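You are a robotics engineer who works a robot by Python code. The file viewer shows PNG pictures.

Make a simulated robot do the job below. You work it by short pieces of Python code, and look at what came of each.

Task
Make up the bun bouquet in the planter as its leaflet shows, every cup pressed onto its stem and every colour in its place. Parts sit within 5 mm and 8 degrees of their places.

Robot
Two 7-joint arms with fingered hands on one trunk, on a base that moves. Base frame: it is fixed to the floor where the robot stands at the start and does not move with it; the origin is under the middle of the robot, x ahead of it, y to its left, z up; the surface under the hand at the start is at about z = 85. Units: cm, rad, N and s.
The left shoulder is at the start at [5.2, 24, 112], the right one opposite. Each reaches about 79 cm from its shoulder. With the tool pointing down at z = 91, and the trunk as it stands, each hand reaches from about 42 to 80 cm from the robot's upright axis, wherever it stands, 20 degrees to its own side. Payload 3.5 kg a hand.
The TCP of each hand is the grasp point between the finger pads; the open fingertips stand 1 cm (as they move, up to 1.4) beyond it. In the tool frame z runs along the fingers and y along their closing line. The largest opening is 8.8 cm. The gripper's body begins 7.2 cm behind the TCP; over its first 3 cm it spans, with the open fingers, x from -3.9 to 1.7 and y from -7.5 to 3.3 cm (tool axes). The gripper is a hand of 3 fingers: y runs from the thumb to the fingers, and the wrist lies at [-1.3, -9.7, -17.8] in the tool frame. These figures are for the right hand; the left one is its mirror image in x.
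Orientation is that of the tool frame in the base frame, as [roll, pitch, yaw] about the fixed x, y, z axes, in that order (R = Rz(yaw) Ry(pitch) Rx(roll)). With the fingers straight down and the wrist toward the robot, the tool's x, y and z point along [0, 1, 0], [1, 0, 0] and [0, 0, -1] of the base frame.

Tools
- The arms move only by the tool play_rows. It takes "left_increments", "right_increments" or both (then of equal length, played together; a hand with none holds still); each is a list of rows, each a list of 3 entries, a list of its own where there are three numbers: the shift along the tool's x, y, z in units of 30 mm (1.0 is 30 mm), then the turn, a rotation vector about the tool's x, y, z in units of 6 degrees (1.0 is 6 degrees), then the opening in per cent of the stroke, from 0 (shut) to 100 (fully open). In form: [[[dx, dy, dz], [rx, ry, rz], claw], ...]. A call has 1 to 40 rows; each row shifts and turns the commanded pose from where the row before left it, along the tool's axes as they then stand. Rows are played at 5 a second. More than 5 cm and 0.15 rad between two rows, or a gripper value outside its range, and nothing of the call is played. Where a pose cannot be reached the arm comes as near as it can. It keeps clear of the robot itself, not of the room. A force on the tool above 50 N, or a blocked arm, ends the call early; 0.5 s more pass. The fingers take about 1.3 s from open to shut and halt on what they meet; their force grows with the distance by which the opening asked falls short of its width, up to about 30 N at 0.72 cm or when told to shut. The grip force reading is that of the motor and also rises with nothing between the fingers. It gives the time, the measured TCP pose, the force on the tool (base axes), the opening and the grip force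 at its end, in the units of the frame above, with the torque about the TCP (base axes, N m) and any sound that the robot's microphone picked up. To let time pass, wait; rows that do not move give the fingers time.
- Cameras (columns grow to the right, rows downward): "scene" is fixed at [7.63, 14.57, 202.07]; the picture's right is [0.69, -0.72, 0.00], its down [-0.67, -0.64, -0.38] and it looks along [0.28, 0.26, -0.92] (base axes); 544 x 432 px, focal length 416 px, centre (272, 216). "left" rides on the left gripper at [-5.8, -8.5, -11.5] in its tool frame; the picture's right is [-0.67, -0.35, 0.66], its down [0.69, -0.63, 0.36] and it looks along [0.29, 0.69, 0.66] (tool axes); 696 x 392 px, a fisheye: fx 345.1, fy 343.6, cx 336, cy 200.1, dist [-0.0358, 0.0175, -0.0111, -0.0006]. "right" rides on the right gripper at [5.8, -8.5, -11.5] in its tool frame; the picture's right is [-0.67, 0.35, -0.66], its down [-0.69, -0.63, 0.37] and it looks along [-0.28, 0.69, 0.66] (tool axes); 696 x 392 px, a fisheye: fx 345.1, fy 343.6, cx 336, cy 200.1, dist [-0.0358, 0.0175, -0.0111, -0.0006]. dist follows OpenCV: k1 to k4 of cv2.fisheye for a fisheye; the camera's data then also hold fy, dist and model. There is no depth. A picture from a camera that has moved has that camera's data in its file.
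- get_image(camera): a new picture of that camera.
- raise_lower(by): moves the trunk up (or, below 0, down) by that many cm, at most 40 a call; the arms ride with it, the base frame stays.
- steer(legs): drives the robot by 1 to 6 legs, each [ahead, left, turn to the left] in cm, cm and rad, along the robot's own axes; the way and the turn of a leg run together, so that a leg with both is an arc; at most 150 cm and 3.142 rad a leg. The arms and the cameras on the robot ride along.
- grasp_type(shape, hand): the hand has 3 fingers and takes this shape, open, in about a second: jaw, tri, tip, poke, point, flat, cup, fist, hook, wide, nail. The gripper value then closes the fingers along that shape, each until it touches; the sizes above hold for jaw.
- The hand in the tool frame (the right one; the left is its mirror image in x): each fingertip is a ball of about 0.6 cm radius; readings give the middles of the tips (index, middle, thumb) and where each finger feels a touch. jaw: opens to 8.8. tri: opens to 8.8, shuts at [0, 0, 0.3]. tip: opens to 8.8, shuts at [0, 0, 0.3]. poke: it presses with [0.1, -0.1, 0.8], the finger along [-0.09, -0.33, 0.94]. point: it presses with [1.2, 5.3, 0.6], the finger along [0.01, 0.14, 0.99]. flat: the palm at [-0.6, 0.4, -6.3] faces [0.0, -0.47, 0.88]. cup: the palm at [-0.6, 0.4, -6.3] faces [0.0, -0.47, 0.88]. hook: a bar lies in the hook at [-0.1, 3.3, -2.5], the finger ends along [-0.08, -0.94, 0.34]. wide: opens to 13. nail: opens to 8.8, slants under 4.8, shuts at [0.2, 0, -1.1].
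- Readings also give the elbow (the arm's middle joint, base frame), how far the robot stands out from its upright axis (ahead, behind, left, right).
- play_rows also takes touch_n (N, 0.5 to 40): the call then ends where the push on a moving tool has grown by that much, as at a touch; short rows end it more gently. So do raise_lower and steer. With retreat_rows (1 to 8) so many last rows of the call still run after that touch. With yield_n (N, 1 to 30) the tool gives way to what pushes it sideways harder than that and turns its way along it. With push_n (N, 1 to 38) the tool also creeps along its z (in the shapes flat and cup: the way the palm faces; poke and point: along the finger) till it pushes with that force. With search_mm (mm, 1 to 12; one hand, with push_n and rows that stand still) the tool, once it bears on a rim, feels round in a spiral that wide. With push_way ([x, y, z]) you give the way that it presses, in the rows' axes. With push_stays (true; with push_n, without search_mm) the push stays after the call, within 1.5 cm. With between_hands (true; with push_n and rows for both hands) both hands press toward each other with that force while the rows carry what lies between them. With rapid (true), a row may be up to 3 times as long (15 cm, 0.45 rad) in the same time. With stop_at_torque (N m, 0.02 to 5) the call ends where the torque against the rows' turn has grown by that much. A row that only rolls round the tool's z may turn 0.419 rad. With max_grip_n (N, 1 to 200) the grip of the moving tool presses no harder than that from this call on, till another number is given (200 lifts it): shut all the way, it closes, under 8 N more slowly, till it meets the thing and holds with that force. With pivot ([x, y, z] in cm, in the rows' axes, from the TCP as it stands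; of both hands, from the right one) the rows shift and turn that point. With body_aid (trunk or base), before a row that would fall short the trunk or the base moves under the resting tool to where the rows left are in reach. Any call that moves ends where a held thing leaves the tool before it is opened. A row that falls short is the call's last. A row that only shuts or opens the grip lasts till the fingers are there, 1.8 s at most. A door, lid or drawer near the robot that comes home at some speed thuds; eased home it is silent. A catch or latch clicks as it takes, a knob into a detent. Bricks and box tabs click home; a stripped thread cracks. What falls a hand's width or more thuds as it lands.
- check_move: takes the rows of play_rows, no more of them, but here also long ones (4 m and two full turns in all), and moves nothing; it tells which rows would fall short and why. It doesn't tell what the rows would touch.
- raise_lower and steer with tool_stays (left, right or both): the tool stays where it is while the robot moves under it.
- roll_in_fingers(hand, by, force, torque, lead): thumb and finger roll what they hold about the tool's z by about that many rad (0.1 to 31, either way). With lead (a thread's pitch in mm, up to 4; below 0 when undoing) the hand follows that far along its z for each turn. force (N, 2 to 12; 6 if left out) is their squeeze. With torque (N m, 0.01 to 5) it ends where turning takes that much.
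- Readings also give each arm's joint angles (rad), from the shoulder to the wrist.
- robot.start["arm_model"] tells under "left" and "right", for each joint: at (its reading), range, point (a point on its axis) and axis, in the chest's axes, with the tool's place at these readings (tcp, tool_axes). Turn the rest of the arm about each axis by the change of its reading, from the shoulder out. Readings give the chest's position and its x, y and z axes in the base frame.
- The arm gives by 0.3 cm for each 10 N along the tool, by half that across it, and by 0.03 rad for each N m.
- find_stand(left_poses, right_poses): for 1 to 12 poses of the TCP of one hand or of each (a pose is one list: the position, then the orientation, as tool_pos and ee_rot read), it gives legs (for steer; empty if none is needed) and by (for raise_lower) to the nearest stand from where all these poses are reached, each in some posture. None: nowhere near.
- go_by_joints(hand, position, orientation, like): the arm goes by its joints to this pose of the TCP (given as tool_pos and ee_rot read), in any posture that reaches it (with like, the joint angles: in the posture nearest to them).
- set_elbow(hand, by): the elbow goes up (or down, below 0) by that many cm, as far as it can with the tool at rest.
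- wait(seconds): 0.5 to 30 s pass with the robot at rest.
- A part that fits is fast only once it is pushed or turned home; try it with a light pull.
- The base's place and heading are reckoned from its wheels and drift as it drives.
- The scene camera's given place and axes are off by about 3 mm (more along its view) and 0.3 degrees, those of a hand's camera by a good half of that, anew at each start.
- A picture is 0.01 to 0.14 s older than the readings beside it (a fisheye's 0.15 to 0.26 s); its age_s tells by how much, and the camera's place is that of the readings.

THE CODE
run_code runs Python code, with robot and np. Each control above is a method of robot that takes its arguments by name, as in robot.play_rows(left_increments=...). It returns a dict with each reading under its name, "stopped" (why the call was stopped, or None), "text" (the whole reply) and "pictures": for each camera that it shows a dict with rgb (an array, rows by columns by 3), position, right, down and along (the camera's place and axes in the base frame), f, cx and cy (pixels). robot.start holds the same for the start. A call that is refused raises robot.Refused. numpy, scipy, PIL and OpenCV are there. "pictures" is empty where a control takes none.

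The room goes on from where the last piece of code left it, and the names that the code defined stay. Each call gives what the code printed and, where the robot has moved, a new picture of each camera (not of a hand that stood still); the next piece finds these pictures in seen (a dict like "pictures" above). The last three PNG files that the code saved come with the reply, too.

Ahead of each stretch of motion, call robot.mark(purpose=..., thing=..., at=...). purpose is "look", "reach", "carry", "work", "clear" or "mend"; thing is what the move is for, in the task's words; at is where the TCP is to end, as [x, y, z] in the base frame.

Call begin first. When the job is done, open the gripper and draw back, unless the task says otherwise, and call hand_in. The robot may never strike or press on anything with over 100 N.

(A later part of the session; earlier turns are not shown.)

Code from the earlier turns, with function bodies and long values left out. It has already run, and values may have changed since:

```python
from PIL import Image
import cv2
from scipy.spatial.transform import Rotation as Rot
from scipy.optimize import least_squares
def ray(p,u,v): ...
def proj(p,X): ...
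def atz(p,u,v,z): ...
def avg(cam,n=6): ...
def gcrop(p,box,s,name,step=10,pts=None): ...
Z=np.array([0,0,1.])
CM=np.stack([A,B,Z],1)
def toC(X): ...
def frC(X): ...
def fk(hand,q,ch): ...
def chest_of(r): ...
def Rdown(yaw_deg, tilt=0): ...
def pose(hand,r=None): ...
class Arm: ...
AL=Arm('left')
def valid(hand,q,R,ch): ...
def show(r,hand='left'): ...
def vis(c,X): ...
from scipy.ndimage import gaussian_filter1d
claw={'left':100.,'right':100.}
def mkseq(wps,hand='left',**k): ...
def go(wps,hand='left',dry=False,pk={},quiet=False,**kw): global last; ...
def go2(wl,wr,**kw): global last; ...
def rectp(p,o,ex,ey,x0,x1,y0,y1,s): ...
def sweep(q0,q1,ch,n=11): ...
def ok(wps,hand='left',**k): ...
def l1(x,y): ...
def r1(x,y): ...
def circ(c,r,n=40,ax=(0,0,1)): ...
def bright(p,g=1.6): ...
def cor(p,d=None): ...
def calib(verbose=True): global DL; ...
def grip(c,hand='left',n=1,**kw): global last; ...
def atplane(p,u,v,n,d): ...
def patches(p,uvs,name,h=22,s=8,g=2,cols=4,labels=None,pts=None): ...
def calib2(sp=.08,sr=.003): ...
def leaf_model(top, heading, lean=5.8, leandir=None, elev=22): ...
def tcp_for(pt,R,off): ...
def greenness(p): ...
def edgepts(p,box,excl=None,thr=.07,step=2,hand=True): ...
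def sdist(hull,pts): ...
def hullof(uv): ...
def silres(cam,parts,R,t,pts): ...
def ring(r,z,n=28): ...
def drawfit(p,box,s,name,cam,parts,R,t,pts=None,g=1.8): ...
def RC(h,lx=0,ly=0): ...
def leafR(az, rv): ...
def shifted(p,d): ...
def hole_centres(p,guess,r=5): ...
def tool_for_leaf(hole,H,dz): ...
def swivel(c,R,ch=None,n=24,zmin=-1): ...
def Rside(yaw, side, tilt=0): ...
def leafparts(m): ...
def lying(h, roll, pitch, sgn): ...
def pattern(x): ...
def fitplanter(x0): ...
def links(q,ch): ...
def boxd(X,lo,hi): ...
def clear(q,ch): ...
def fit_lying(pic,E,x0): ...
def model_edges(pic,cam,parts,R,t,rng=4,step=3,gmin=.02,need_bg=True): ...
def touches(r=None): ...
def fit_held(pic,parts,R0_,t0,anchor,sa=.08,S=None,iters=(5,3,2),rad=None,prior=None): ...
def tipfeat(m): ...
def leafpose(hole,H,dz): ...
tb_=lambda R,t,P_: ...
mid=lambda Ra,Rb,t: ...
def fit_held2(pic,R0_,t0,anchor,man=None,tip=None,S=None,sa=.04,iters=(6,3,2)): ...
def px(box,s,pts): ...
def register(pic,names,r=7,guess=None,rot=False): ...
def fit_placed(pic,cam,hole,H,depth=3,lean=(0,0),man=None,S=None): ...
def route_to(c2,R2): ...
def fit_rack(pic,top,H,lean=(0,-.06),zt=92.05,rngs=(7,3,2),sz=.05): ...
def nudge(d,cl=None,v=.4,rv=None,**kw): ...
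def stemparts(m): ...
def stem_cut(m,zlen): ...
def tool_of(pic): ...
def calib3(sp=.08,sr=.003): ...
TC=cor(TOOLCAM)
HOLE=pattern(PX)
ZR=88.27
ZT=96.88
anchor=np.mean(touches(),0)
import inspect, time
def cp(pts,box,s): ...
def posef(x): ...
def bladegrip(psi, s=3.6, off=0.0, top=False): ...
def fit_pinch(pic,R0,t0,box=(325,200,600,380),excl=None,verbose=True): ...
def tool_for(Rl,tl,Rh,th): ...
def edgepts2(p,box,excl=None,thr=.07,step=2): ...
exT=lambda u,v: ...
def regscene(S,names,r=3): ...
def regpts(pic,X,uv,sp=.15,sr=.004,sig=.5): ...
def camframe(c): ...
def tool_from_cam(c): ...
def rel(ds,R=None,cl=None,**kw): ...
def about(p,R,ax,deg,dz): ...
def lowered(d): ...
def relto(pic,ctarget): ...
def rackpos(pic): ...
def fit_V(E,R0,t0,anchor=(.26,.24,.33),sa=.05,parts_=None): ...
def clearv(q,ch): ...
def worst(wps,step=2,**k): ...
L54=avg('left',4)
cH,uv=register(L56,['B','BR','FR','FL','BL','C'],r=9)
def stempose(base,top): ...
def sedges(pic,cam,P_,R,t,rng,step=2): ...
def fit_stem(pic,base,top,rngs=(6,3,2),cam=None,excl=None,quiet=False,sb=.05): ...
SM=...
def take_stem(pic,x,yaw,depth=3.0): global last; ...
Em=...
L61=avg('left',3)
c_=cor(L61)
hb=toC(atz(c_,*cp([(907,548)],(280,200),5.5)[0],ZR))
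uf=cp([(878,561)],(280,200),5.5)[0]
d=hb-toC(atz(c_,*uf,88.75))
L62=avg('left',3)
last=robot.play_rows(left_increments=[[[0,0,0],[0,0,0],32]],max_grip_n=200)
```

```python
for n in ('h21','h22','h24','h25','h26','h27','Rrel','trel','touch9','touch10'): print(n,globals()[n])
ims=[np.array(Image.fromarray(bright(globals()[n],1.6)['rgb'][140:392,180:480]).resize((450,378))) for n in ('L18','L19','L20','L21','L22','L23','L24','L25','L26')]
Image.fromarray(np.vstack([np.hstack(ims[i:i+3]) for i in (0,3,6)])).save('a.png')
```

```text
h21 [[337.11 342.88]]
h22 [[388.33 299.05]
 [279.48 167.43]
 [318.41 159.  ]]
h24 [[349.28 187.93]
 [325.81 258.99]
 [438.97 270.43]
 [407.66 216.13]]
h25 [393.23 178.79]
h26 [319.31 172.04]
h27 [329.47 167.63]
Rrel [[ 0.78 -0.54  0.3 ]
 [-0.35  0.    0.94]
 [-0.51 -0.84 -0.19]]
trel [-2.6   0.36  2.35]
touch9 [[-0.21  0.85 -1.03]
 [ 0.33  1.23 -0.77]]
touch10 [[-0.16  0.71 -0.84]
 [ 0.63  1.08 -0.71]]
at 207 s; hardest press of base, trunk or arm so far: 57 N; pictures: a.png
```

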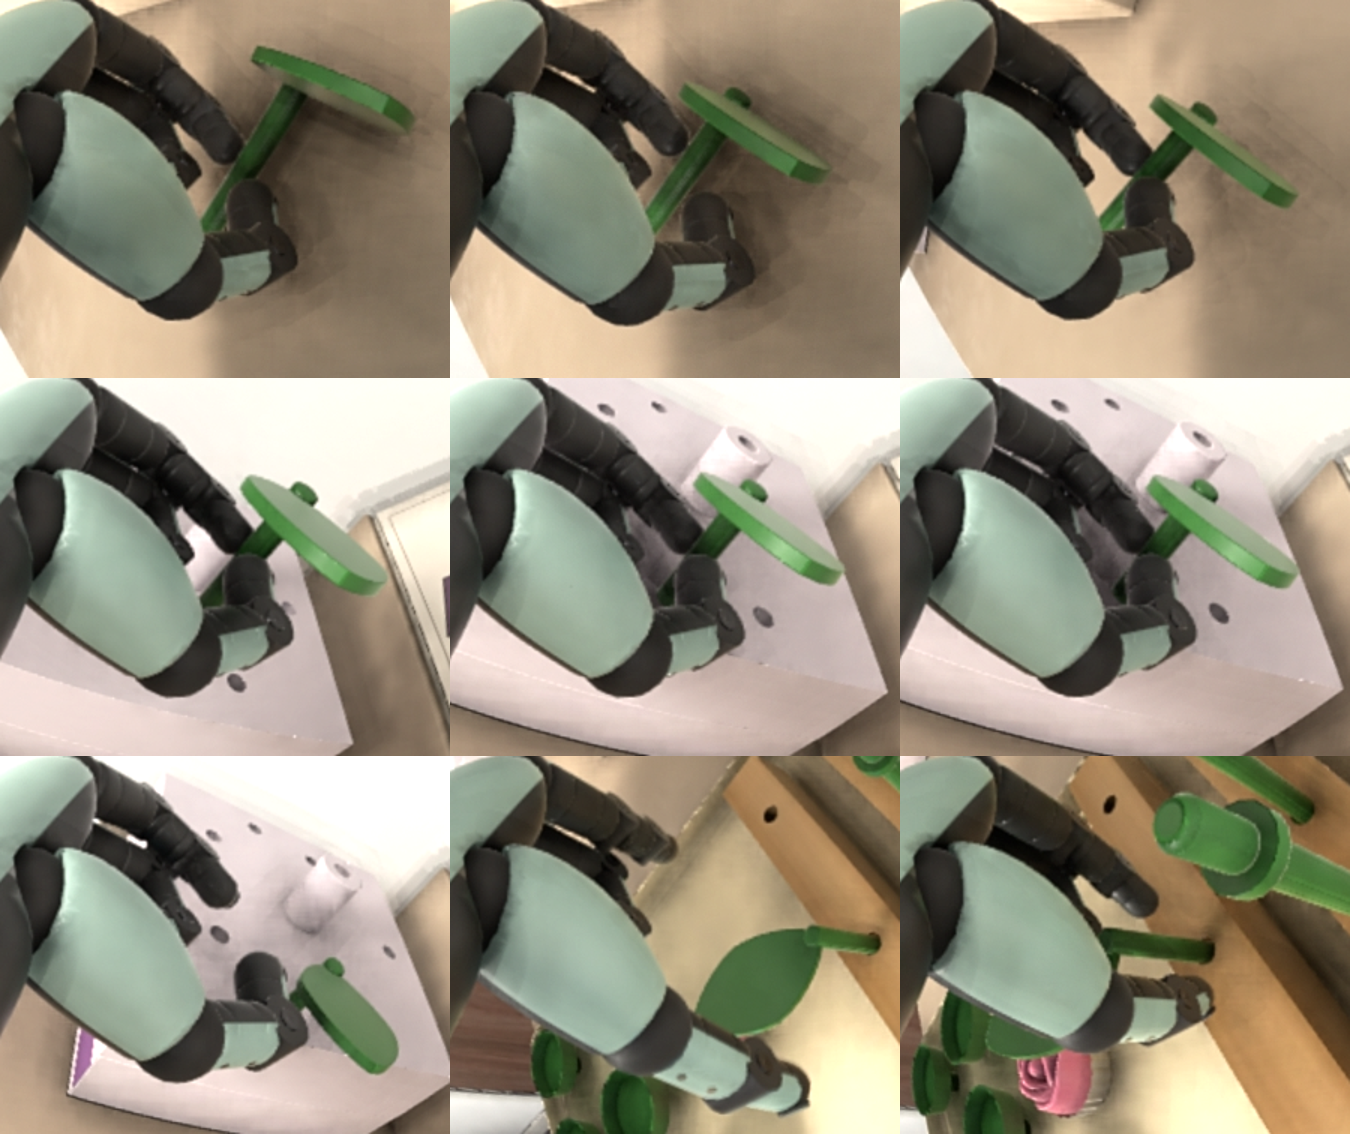

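```python
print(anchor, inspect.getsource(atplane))
def aty(u,v,y):
    d=ray(TC,u,v); o=np.array(TC['position']); return o+d*(y-o[1])/d[1]
for y_ in (-.2,0,.2): print(y_,aty(365.3,233.3,y_),aty(323.3,283.3,y_))
def Rhor(phi,pitch=12):
    f_=np.radians(phi); p_=np.radians(pitch); h=np.array([np.cos(f_),np.sin(f_),0]); z=h*np.cos(p_)-Z*np.sin(p_); y=np.cross(Z,h)
    return CM@np.stack([np.cross(y,z),y,z],1)
ch=chest_of(last)
for c_,ph in (([76.1,17.3,94.3],-5),([76,-7.7,94.3],-20),([76,-7.7,100],-20),([54.6,70.6,101],25),([50,75.5,101],25),([50,75.5,108],25),([44.7,66,101],25),([60,35,106],5)):
    R_=Rhor(ph); print(c_,ph,'wrist',toC(frC(c_)+R_@np.array([1.3,-9.7,-17.8])))
    s=AL.sols(frC(c_),R_,ch,16)
    if s is None: print('unreach'); continue
    for q,e,m in zip(*s):
        if m>0.05 and valid('left',q,R_,ch): print('   ',q,toC(fk('left',q,ch)[2][3]),'%.2f'%m,'%.1f %s-%s'%clearv(q,ch))
```

```text
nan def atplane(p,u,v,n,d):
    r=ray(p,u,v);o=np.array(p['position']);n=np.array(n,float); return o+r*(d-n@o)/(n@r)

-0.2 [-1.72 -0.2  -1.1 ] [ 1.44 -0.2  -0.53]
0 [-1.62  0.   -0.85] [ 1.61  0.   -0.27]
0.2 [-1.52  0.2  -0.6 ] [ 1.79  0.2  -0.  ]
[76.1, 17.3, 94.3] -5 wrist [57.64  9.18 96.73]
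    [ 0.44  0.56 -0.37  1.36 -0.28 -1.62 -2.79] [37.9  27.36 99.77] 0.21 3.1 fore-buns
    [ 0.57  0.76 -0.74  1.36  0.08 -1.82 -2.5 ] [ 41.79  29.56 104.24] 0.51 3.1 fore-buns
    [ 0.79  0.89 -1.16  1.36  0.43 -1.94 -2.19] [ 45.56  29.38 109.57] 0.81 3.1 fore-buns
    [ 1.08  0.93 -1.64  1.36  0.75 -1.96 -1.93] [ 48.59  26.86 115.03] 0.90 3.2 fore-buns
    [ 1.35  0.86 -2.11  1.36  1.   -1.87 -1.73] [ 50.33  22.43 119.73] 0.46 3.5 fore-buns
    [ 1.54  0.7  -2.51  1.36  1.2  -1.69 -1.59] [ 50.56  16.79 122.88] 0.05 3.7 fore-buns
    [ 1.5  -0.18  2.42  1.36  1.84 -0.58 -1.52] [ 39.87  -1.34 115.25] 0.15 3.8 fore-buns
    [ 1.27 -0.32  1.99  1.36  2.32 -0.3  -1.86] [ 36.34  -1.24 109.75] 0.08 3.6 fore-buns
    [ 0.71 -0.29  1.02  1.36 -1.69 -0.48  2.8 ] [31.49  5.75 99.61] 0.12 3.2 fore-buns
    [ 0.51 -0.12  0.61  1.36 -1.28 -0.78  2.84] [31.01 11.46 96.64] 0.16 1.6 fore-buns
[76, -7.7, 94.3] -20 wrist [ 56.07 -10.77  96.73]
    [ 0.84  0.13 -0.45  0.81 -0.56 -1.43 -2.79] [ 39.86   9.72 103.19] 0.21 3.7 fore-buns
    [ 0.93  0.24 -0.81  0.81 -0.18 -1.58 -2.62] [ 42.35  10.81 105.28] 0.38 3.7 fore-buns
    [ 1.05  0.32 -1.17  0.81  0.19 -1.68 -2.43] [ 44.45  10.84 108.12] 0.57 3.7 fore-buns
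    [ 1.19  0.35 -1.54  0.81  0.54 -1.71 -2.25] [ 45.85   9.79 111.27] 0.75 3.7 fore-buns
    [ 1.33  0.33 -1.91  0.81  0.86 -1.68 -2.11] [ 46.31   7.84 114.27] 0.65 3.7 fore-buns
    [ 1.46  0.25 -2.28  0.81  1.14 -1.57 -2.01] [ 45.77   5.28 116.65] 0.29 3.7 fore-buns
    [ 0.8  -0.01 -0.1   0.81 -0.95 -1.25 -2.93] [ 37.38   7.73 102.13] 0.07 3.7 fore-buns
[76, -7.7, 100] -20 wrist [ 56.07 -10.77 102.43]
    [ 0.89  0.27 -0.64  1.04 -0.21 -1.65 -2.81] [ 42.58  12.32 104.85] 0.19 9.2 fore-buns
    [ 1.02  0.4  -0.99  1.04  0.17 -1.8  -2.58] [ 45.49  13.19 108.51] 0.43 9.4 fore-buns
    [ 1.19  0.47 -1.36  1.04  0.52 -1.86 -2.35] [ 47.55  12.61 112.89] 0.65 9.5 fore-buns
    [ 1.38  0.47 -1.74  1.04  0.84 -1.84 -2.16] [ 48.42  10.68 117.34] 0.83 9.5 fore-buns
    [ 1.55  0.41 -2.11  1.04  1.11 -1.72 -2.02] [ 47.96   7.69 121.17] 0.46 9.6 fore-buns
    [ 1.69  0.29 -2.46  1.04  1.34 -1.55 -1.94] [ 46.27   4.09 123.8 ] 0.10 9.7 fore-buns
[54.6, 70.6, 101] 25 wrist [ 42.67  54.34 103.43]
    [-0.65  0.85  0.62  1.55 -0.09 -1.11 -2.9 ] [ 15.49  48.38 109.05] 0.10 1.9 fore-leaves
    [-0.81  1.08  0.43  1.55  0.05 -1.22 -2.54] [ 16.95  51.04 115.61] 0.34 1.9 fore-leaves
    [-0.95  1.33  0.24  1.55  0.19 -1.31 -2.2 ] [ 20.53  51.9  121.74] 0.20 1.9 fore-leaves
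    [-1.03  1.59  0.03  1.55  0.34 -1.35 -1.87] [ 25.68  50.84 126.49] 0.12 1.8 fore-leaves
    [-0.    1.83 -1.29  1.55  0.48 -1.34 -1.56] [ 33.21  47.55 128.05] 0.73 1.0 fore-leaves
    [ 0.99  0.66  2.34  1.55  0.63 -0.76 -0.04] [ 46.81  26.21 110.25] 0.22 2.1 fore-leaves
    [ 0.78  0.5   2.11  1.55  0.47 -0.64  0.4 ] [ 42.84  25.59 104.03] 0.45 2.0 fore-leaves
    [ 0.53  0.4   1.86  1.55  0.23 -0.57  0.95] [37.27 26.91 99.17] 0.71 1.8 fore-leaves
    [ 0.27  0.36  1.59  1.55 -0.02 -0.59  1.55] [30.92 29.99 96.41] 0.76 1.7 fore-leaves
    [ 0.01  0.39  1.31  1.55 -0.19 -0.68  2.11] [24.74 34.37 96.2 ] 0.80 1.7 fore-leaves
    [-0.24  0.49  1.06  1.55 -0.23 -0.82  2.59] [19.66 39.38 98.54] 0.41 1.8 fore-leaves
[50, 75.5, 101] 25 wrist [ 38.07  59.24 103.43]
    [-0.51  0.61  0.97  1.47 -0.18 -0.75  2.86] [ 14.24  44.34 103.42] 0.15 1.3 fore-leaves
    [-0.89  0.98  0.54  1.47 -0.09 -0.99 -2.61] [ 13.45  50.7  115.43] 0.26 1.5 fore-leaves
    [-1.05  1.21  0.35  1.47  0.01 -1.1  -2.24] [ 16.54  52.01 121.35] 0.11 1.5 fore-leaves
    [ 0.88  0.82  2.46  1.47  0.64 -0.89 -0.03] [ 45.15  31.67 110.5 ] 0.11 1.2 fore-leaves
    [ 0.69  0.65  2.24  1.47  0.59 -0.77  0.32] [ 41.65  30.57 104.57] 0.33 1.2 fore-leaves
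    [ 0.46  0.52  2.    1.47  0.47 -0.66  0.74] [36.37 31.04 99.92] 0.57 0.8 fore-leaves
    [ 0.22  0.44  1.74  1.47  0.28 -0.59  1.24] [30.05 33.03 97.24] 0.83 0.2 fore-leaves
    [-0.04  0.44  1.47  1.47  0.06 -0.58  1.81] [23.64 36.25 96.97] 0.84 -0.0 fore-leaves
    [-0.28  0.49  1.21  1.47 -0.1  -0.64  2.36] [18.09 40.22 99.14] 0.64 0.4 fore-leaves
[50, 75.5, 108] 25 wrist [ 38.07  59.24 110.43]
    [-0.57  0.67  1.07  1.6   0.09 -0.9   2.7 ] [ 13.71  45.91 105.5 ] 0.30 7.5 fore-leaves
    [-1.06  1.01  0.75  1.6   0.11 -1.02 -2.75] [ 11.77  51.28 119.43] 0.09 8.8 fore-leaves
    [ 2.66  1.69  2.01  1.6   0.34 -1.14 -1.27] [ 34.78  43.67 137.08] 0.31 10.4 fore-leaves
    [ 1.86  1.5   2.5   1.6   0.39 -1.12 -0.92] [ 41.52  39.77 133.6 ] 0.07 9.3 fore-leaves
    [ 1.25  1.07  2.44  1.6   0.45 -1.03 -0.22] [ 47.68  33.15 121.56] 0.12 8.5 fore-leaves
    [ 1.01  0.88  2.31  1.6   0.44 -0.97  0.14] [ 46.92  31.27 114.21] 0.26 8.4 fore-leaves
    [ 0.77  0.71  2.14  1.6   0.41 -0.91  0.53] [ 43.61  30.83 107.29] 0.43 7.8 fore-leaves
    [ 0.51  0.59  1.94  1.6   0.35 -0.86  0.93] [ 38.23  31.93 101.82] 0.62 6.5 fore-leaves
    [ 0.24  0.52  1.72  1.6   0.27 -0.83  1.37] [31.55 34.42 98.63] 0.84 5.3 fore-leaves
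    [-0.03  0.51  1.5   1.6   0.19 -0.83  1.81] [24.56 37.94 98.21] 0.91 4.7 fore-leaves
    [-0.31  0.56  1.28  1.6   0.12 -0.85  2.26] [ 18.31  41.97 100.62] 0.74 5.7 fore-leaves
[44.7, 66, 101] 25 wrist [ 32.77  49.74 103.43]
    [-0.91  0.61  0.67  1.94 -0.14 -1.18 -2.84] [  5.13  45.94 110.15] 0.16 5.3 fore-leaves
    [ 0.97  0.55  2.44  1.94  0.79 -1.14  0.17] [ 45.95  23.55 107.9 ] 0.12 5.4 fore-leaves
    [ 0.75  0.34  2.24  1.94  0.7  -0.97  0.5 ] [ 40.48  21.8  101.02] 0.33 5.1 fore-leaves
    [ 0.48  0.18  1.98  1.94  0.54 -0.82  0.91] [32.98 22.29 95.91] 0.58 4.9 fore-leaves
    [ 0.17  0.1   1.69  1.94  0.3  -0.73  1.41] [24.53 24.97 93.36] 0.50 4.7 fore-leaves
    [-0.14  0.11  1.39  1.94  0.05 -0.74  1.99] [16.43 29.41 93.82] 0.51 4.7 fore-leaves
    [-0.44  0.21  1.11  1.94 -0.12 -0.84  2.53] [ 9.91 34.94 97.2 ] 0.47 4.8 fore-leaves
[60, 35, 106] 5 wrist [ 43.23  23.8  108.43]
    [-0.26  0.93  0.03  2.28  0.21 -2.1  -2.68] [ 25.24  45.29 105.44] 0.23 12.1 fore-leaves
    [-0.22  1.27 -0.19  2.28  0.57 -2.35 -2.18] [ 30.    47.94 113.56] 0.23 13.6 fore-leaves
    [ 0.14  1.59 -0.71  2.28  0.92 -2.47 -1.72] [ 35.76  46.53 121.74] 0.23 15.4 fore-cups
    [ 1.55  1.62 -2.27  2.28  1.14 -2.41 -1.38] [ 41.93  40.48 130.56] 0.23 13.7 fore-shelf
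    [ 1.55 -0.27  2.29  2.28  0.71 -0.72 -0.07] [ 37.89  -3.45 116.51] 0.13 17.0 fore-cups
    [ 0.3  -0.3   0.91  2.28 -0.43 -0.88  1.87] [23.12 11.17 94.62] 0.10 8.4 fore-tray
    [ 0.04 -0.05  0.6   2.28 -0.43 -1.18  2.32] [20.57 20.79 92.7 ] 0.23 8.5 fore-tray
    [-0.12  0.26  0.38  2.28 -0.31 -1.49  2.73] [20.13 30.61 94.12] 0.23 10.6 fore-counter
at 207 s; hardest press of base, trunk or arm so far: 57 N; pictures: none, as the robot has not moved
```

```python
L63=avg('left',6); c_=cor(L63)
gcrop(bright(L63,1.8),(290,240,440,320),8,'a.png')
```

```text
at 207 s; hardest press of base, trunk or arm so far: 57 N; pictures: a.png
```

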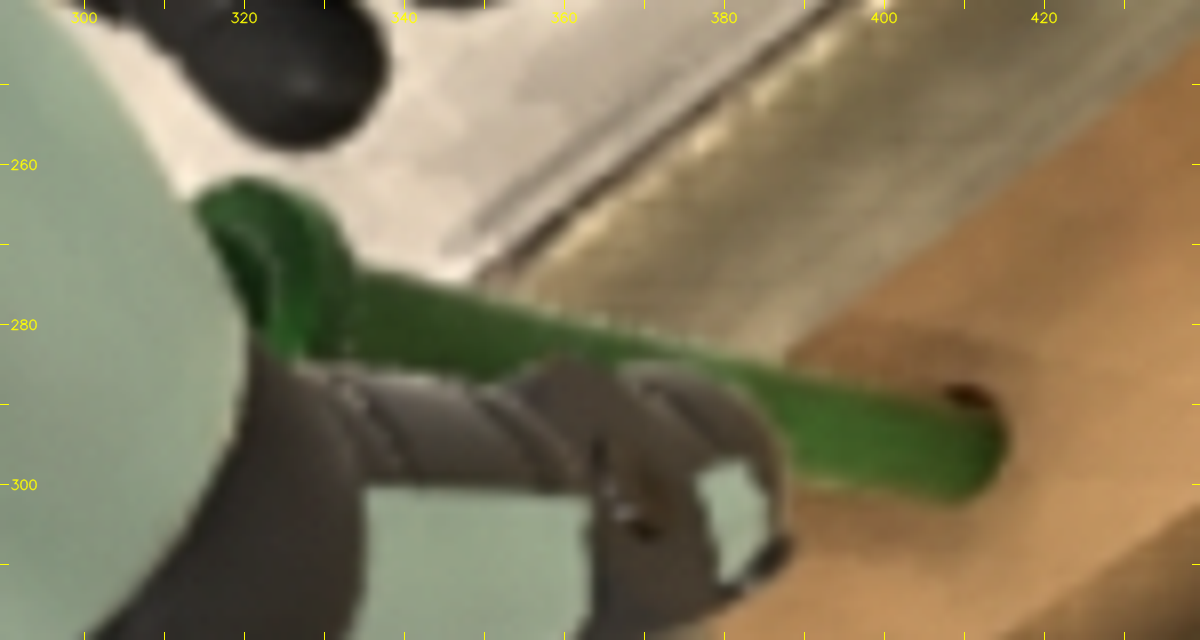

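```python
pt_,Rt_=tool_of(L63); hb=atz(c_,409.2,294.6,ZR); ht=Rt_.T@(hb-pt_); print('hole',toC(hb),ht)
x,E=fit_stem(L63,toC(hb),toC(atz(c_,323,276,ZT-1.35)))
d=np.r_[ht[:2]-[.2,.05],0]; print(d)
robot.mark(purpose='reach',thing='stem 1: cage its rod under the collar',at=[float(v) for v in pose('left')[0]+Rt_@d])
rows=[[list(d/3/2),[0,0,0],28],[list(d/3/2),[0,0,0],20],[[0,0,0],[0,0,0],13],[[0,0,0],[0,0,0],9],[[0,0,0],[0,0,0],5],[[0,0,0],[0,0,0],5]]
last=robot.play_rows(left_increments=rows,max_grip_n=1); claw['left']=5; show(last)
L64=avg('left',3)
robot.mark(purpose='carry',thing='stem 1 to the back hole of the planter',at=[float(v) for v in frC(HOLE['B']+[0,0,11])])
rel([(0,0,2.,.5)])
L65=avg('left',3)
gcrop(bright(L64,1.8),(290,220,450,320),7,'a.png');gcrop(bright(L65,1.8),(290,220,450,320),7,'b.png')
```

```text
hole [75.29 17.32 88.27] [ 0.66 -0.11  6.07]
base [75.17 17.37] top [75.01 17.77] n 52 rms 1.42
[ 0.46 -0.16  0.  ]
t 209.5 stopped: None | C [75.25 17.09 94.4 ] yaw 4.8 z [-0. -0. -1.] F [ 0.29 -0.41  0.  ] T [-0.02  0.02 -0.02] open 0.49 grip 0.1
   q [ 0.79  0.04  0.87  1.52  0.14 -1.68  0.33] elbow [ 39.33  11.42 101.97] tips [[-0.54, 0.75, 0.39], [1.06, 1.02, 0.39], [0.02, -0.91, 0.24]]
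   > left joints allow a turn about the tool's z of: [1.745, -1.745]
   > hardest press of base, trunk or arm so far: 57 N
   > stops so far: 1
t 210.8 stopped: None | C [75.21 17.15 96.42] yaw 4.8 z [-0. -0. -1.] F [-0.26  0.19  0.4 ] T [-0.02 -0.   -0.01] open 0.39 grip 0.0
   q [ 0.83  0.04  0.88  1.55  0.15 -1.74  0.34] elbow [ 40.18  11.21 102.57] tips [[-0.54, 0.75, 0.39], [0.98, 0.84, 0.38], [0.02, -0.91, 0.24]]
   > left joints allow a turn about the tool's z of: [1.745, -1.745]
   > hardest press of base, trunk or arm so far: 57 N
   > stops so far: 1
at 211 s; hardest press of base, trunk or arm so far: 57 N; pictures: scene, left, a.png, b.png
```

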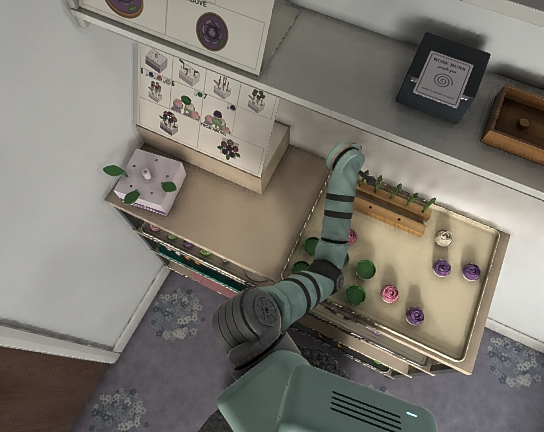

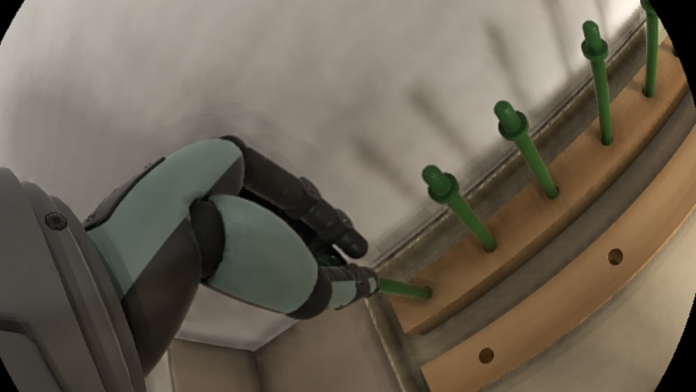

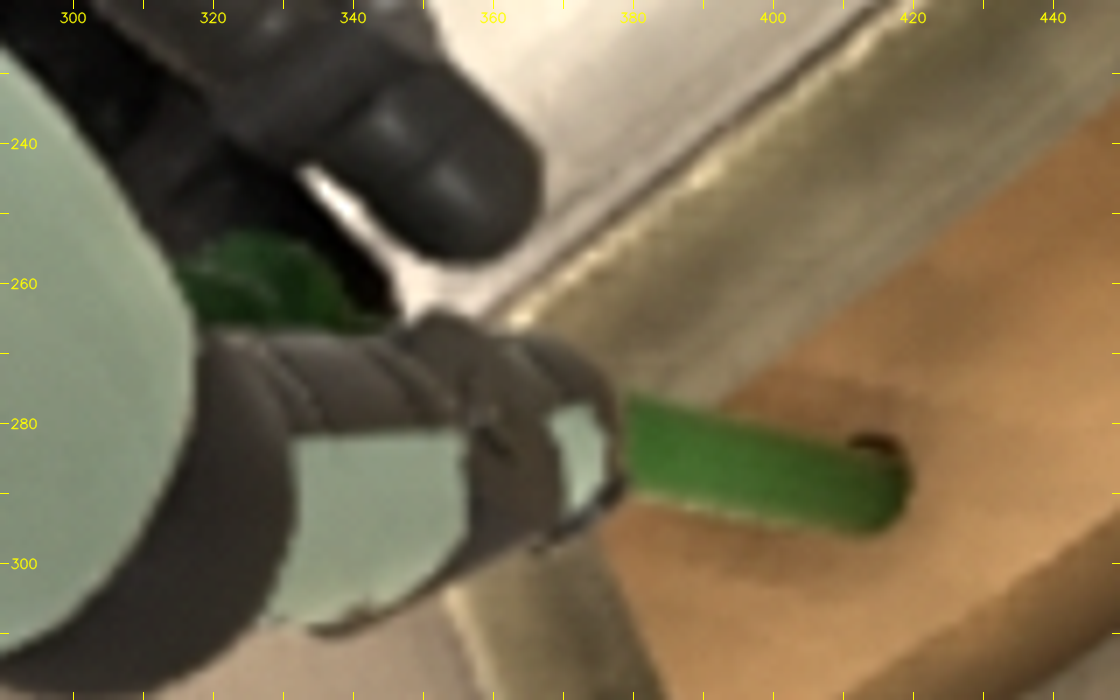

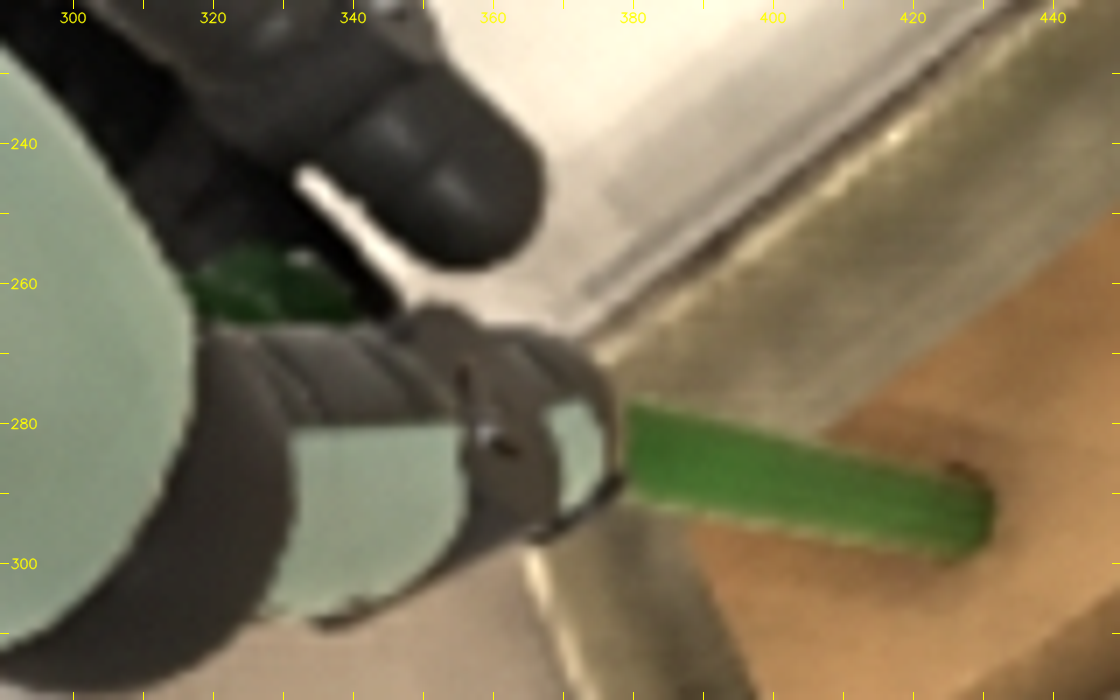

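```python
def rodline(pic,u0=381,u1=412,show_=False):
    x=pic['rgb'].astype(np.float32); g=(x[...,1]-x[...,0])/(x.sum(2)+15); pts=[]
    for u in range(u0,u1):
        col=g[255:325,u]; k=np.argmax(gaussian_filter1d(col,2)); m=col[k]
        if m<.05: continue
        lo=k
        while lo>0 and col[lo]>0.02: lo-=1
        hi=k
        while hi<len(col)-1 and col[hi]>0.02: hi+=1
        a=lo+(0.02-col[lo])/(col[lo+1]-col[lo]); b=hi-(0.02-col[hi])/(col[hi-1]-col[hi]); pts.append((u,255+(a+b)/2,b-a))
    pts=np.array(pts); D=np.array([ray(TC,u,v) for u,v,_ in pts]); n=np.linalg.svd(D)[2][-1]; n*=np.sign(n[0]); return n,n@np.array(TC['position']),pts
for nm in ('L58','L59','L61','L64','L65'):
    n,d0,pts=rodline(globals()[nm],381,408); h=np.hypot(*n[:2])
    print(nm,'n',n[:2]/h,'s at tips %.2f'%((d0-n[2]*.3)/h),'s at z=8 %.2f'%((d0-n[2]*8)/h),'width %.1f'%pts[:,2].mean())
n,d0,pts=rodline(L54,380,398); h=np.hypot(*n[:2]); print('leaf3 %.2f'%((d0-n[2]*.3)/h))
```

```text
L58 n [ 0.79 -0.61] s at tips 0.17 s at z=8 -0.09 width 12.7
L59 n [ 0.76 -0.65] s at tips 0.65 s at z=8 0.39 width 13.6
L61 n [ 0.78 -0.62] s at tips 0.65 s at z=8 0.57 width 13.6
L64 n [ 0.77 -0.64] s at tips 0.53 s at z=8 0.21 width 12.2
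L65 n [ 0.75 -0.67] s at tips 0.63 s at z=8 0.17 width 12.5
leaf3 0.13
at 211 s; hardest press of base, trunk or arm so far: 57 N; pictures: none, as the robot has not moved
```

```python
robot.mark(purpose='mend',thing='stem 1: centre the cage on its rod',at=[float(v) for v in pose('left')[0]-Z*2.3])
rows=[[[0,0,.6/3],[0,0,0],5]]*3+[[[0,0,.5/3],[0,0,0],13],[[.23/3,-.1/3,0],[0,0,0],13],[[.23/3,-.1/3,0],[0,0,0],13],[[0,0,0],[0,0,0],13],[[0,0,0],[0,0,0],9],[[0,0,0],[0,0,0],4.5],[[0,0,0],[0,0,0],4.5]]
last=robot.play_rows(left_increments=rows,max_grip_n=1); claw['left']=4.5; show(last)
L66=avg('left',3)
def rods(pic,u1=408):
    n,d0,pts=rodline(pic,381,u1); h=np.hypot(*n[:2]); a,b=(d0-n[2]*.3)/h,(d0-n[2]*8)/h; print('s at tips %.2f, at z=8 %.2f'%(a,b)); return a,b
rods(L66,402); gcrop(bright(L66,1.8),(290,220,450,320),7,'a.png')
```

```text
t 213.4 stopped: None | C [74.93 17.74 93.97] yaw 4.8 z [-0. -0. -1.] F [-0.56  1.23 -0.1 ] T [ 0.02 -0.04 -0.01] open 0.39 grip 0.7
   q [ 0.78  0.04  0.88  1.53  0.15 -1.68  0.32] elbow [ 38.86  12.1  101.46] tips [[-0.54, 0.75, 0.39], [0.98, 0.84, 0.38], [0.02, -0.91, 0.24]]
   > left_touch: [[-0.06, 0.38, 0.36], -, [0.1, -0.31, 0.34]]
   > left joints allow a turn about the tool's z of: [1.745, -1.745]
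   > hardest press of base, trunk or arm so far: 57 N
   > stops so far: 1
s at tips 0.08, at z=8 -0.41
at 213 s; hardest press of base, trunk or arm so far: 57 N; pictures: scene, left, a.png
```

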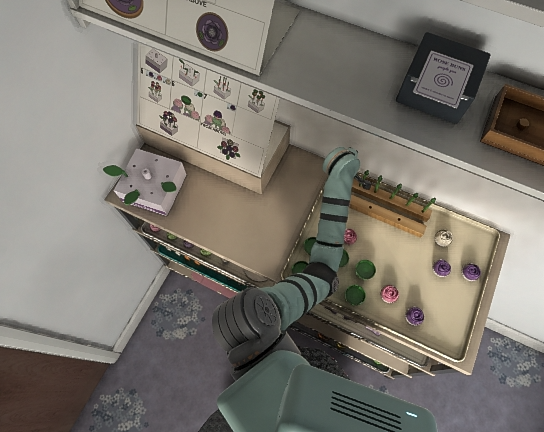

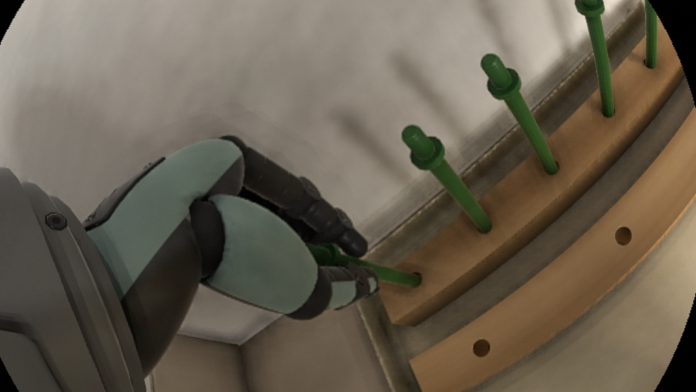

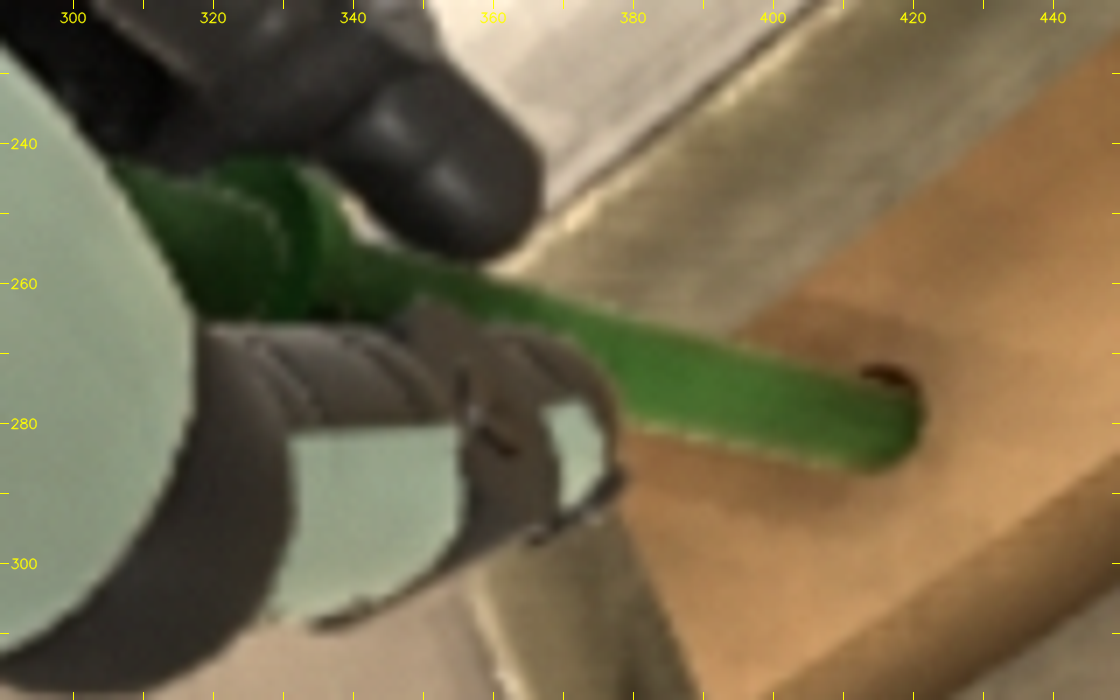

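```python
robot.mark(purpose='carry',thing='stem 1 to the back hole of the planter',at=[float(v) for v in frC(HOLE['B']+[0,0,11])])
rel([(0,0,1.,.5),(0,0,3.8,.8)])
L67=avg('left',4); rods(L67,425); gcrop(bright(L67,1.8),(290,220,470,320),6.5,'a.png')
```

```text
t 215.1 stopped: None | C [74.91 17.56 97.96] yaw 4.8 z [-0. -0. -1.] F [-0.03 -0.1  -0.3 ] T [-0.02 -0.02 -0.01] open 0.16 grip 0.6
   q [ 0.86  0.04  0.9   1.58  0.16 -1.8   0.33] elbow [ 40.28  10.82 103.13] tips [[-0.51, 0.69, 0.3], [1.0, 0.74, 0.37], [-0.05, -0.74, 0.31]]
   > left_touch: [[-0.12, 0.4, 0.41], [0.48, 0.31, 0.3], [0.1, -0.26, 0.26]]
   > left joints allow a turn about the tool's z of: [1.745, -1.745]
   > hardest press of base, trunk or arm so far: 57 N
   > stops so far: 1
s at tips 0.17, at z=8 -0.10
at 215 s; hardest press of base, trunk or arm so far: 57 N; pictures: scene, left, a.png
```

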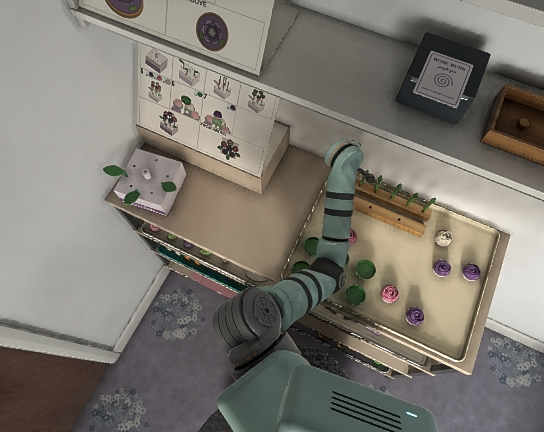

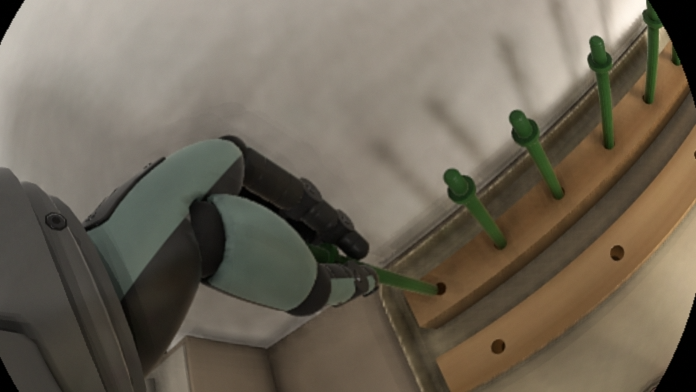

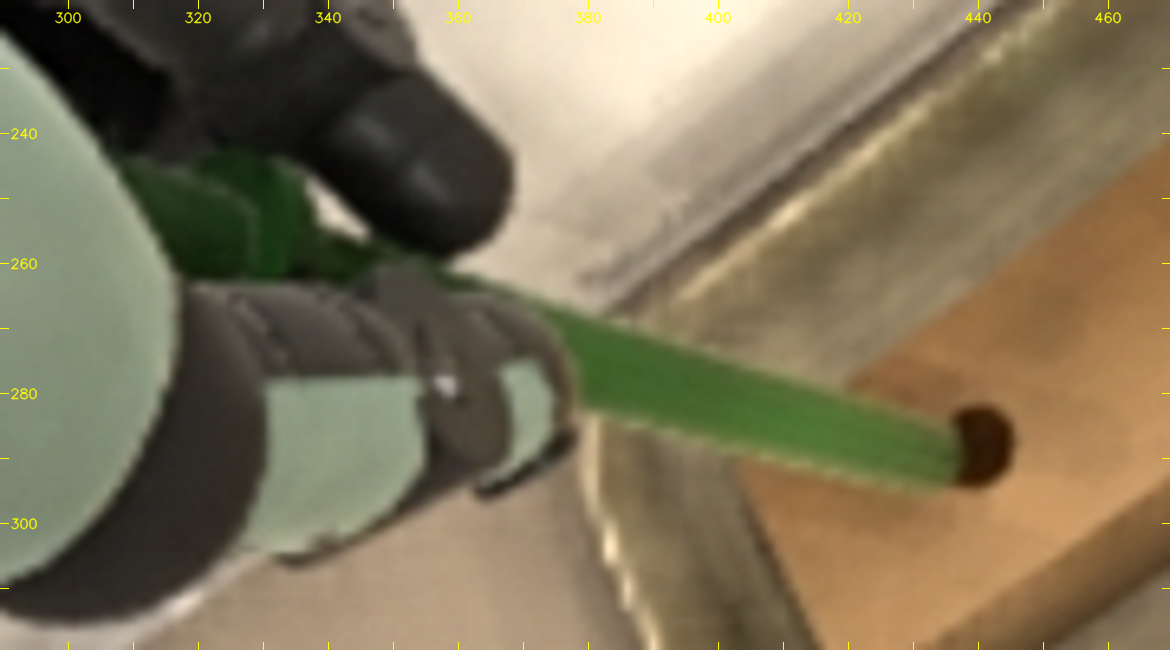

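```python
LB=8.45   # foot below the TCP
def carry_wps(hole,yaw,above=2.5,zc=108.3):
    p,R=pose('left'); c=toC(p); Ri=Rdown(yaw); cab=tcp_for(HOLE[hole]+[0,0,above],Ri,[.1,.1,LB])
    return [(c+[-2.5,1.5,2.6],R,None,2.2),([61,31,103.5],mid(R,Ri,.45),None,3.6),([min(cab[0]+1,54),55,zc],mid(R,Ri,.85),None,3.6),(np.r_[cab[:2]+[0,-1.2],max(zc-.5,cab[2]+1)],Ri,None,3.),(cab,Ri,None,1.6)]
wp=carry_wps('B',25); o=worst(wp,blend=1.6)
go(wp,pk=dict(blend=1.6))
L68=avg('left',6); rods(L68,425)
cH,uv=register(L68,['BR','FR','FL','C','B'],r=8)
gcrop(bright(L68,1.4),(290,220,520,350),5,'a.png',pts=proj(cH,frC(np.array(list(HOLE.values())))))
```

```text
worst-case clearance 2.1 fore-shelf at [74.55 17.77 98.33]
t 220.8 stopped: None | C [ 54.05  70.18 103.79] yaw 24.8 z [-0.  0. -1.] F [-0.2   0.38 -0.3 ] T [-0.01 -0.02 -0.02] open 0.15 grip 0.8
   q [ 0.43  1.01  1.77  1.16  0.59 -2.01 -0.15] elbow [ 38.39  41.61 110.44] tips [[-0.51, 0.69, 0.3], [1.0, 0.74, 0.37], [-0.05, -0.74, 0.31]]
   > left_touch: [[-0.08, 0.45, 0.32], [0.55, 0.35, 0.35], [0.17, -0.31, 0.36]]
   > left joints allow a turn about the tool's z of: [0.698, -1.92]
   > hardest press of base, trunk or arm so far: 57 N
   > stops so far: 1
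s at tips 0.18, at z=8 0.01
Traceback (most recent call last):
  File "code161", line 8, in <module>
    cH,uv=register(L68,['BR','FR','FL','C','B'],r=8)
          ~~~~~~~~^^^^^^^^^^^^^^^^^^^^^^^^^^^^^^^^^^
  File "code75", line 4, in register
    c=cor(pic); X=np.array([frC(HOLE[k]) for k in names]); uv=hole_centres(pic,proj(c,X) if guess is None else guess,r)
                                                              ~~~~~~~~~~~~^^^^^^^^^^^^^^^^^^^^^^^^^^^^^^^^^^^^^^^^^^^^^
  File "code42", line 9, in hole_centres
    bg=np.median(np.r_[w[0],w[-1],w[:,0],w[:,-1]]); d=np.clip((bg-w)/(.6*(bg-w.min())),0,1); d[d<.25]=0; u,v=(d*uu).sum()/d.sum(),(d*vv).sum()/d.sum()
                       ~^^^
IndexError: index 0 is out of bounds for axis 0 with size 0
at 221 s; hardest press of base, trunk or arm so far: 57 N; pictures: scene, left
```

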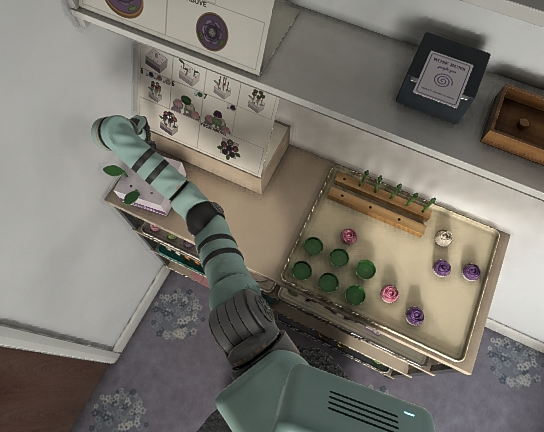

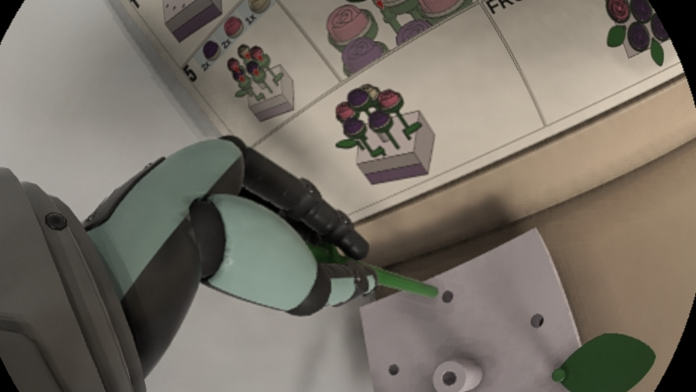

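```python
SM[6]=11.5
def visible(pic,names,m=12):
    c=cor(pic); return [k for k in names if m<proj(c,frC(HOLE[k]))[1]<392-m and m<proj(c,frC(HOLE[k]))[0]<690-m]
def fit_hang(pic,ztop,anchor=(.24,.08),u0=381,draw=None,x0=None):
    P_=stemparts(SM); a=np.r_[anchor,.33]
    def ps(x): R=Rot.from_rotvec([x[0],x[1],0]).as_matrix()@np.diag([1,-1,-1.]); return R,a+np.r_[x[2:4],0]+R[:,2]*(.33-ztop)
    # start from the green blob's far end
    xx=pic['rgb'].astype(np.float32); g=(xx[...,1]-xx[...,0])/(xx.sum(2)+15); m=(g[250:330,u0:470]>.03).astype(np.uint8)
    n,lab=cv2.connectedComponents(m); k=np.bincount(lab[:,0][lab[:,0]>0]).argmax(); vv,uu=np.nonzero(lab==k); d=uu+.3*vv; sel=d>d.max()-7; uf=np.array([uu[sel].mean()+u0,vv[sel].mean()+250])
    x=least_squares(lambda x:np.r_[proj(TC,ps(x)[1]-ps(x)[0][:,2]*(SM[6]-.15))-uf,x[2:]*100],np.zeros(4)).x
    for rng in (3,2):
        E=sedges(pic,TC,P_[2:],*ps(x),rng,1); E=E[E[:,0]>u0]
        s=least_squares(lambda x:np.r_[silres(TC,P_[2:],*ps(x),E)/.6,x[2:]/.03,(proj(TC,ps(x)[1]-ps(x)[0][:,2]*(SM[6]-.15))-uf)/2.],x,loss='soft_l1',x_scale=[.02,.02,.1,.1]); x=s.x
    R,t=ps(x); ft=t-R[:,2]*SM[6]; print('foot in tool',ft,'tilt',np.degrees(x[:2]),'off',x[2:],'n',len(E),'rms %.2f'%np.sqrt(np.mean(s.fun**2)))
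    return R,t,ft,E
def foot_vs(pic,hole,ztop,names,name='a.png',r=8):
    cH,uv=register(pic,visible(pic,names),r=r); R,t,ft,E=fit_hang(pic,ztop); pt_,Rt_=tool_from_cam(cH); F=toC(pt_+Rt_@ft); d=HOLE[hole]-F
    print('foot',F,'to hole',d,'axis',toC(Rt_@R[:,2]),'tool',toC(pt_))
    drawfit(pic,(360,250,480,330),9,name,TC,stemparts(SM),R,t,np.vstack([E,proj(cH,frC(HOLE[hole]+ring(.43,0)))]),1.4); return d
d=foot_vs(L68,'B',-2.9,['B','BR','BL','C','FR','FL'])
```

```text
reg res [ 0.14  0.14  0.01 -0.1   0.06  0.1  -0.25 -0.08] shift [-0.04  0.05 -0.02]
foot in tool [-0.05 -0.01  8.59] tilt [ 0.22 -2.55] off [ 0.08 -0.06] n 47 rms 1.02
foot [53.88 70.18 95.19] to hole [ 0.03  0.16 -2.24] axis [-0.01  0.04  1.  ] tool [ 53.91  70.22 103.78]
at 221 s; hardest press of base, trunk or arm so far: 57 N; pictures: a.png
```

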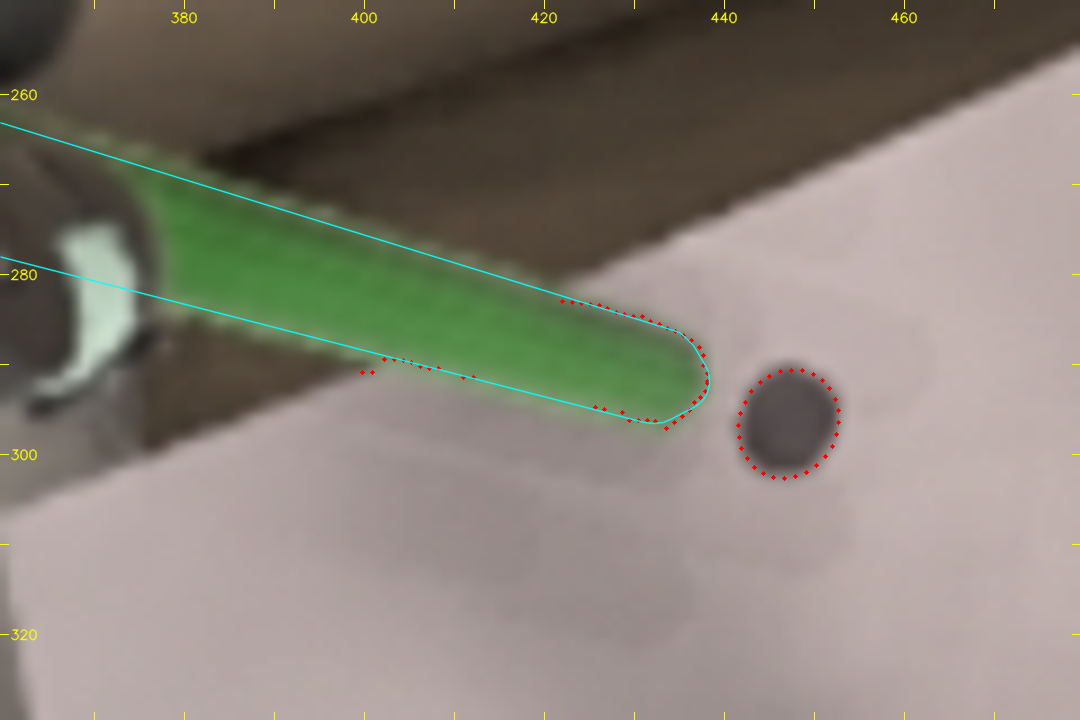

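```python
robot.mark(purpose='work',thing='stem 1 into the back hole',at=[float(v) for v in pose('left')[0]-Z*6.2])
rel([(d[0],d[1],-.9,.6),(d[0],d[1],d[2]+.4,.5)])
L69=avg('left',4); d=foot_vs(L69,'B',-2.9,['BR','BL','C','FR','FL'])
```

```text
t 222.1 stopped: None | C [ 54.01  70.34 102.03] yaw 24.8 z [-0.01 -0.   -1.  ] F [0.22 0.03 0.4 ] T [-0.02  0.01 -0.01] open 0.15 grip 0.5
   q [ 0.41  0.98  1.77  1.14  0.59 -1.96 -0.17] elbow [ 37.57  41.61 109.81] tips [[-0.51, 0.69, 0.3], [1.0, 0.74, 0.37], [-0.05, -0.74, 0.31]]
   > left_touch: [[-0.07, 0.4, 0.37], [0.65, 0.37, 0.27], [0.09, -0.14, 0.33]]
   > left joints allow a turn about the tool's z of: [0.698, -1.92]
   > hardest press of base, trunk or arm so far: 57 N
   > stops so far: 1
reg res [ 0.12 -0.07 -0.2   0.07] shift [-0.   0.   0.2]
foot in tool [-0.07 -0.07  8.59] tilt [ 0.74 -2.84] off [ 0.1  -0.04] n 43 rms 1.00
foot [53.94 70.26 93.51] to hole [-0.03  0.08 -0.55] axis [-0.01  0.05  1.  ] tool [ 54.    70.31 102.1 ]
at 222 s; hardest press of base, trunk or arm so far: 57 N; pictures: scene, left, a.png
```

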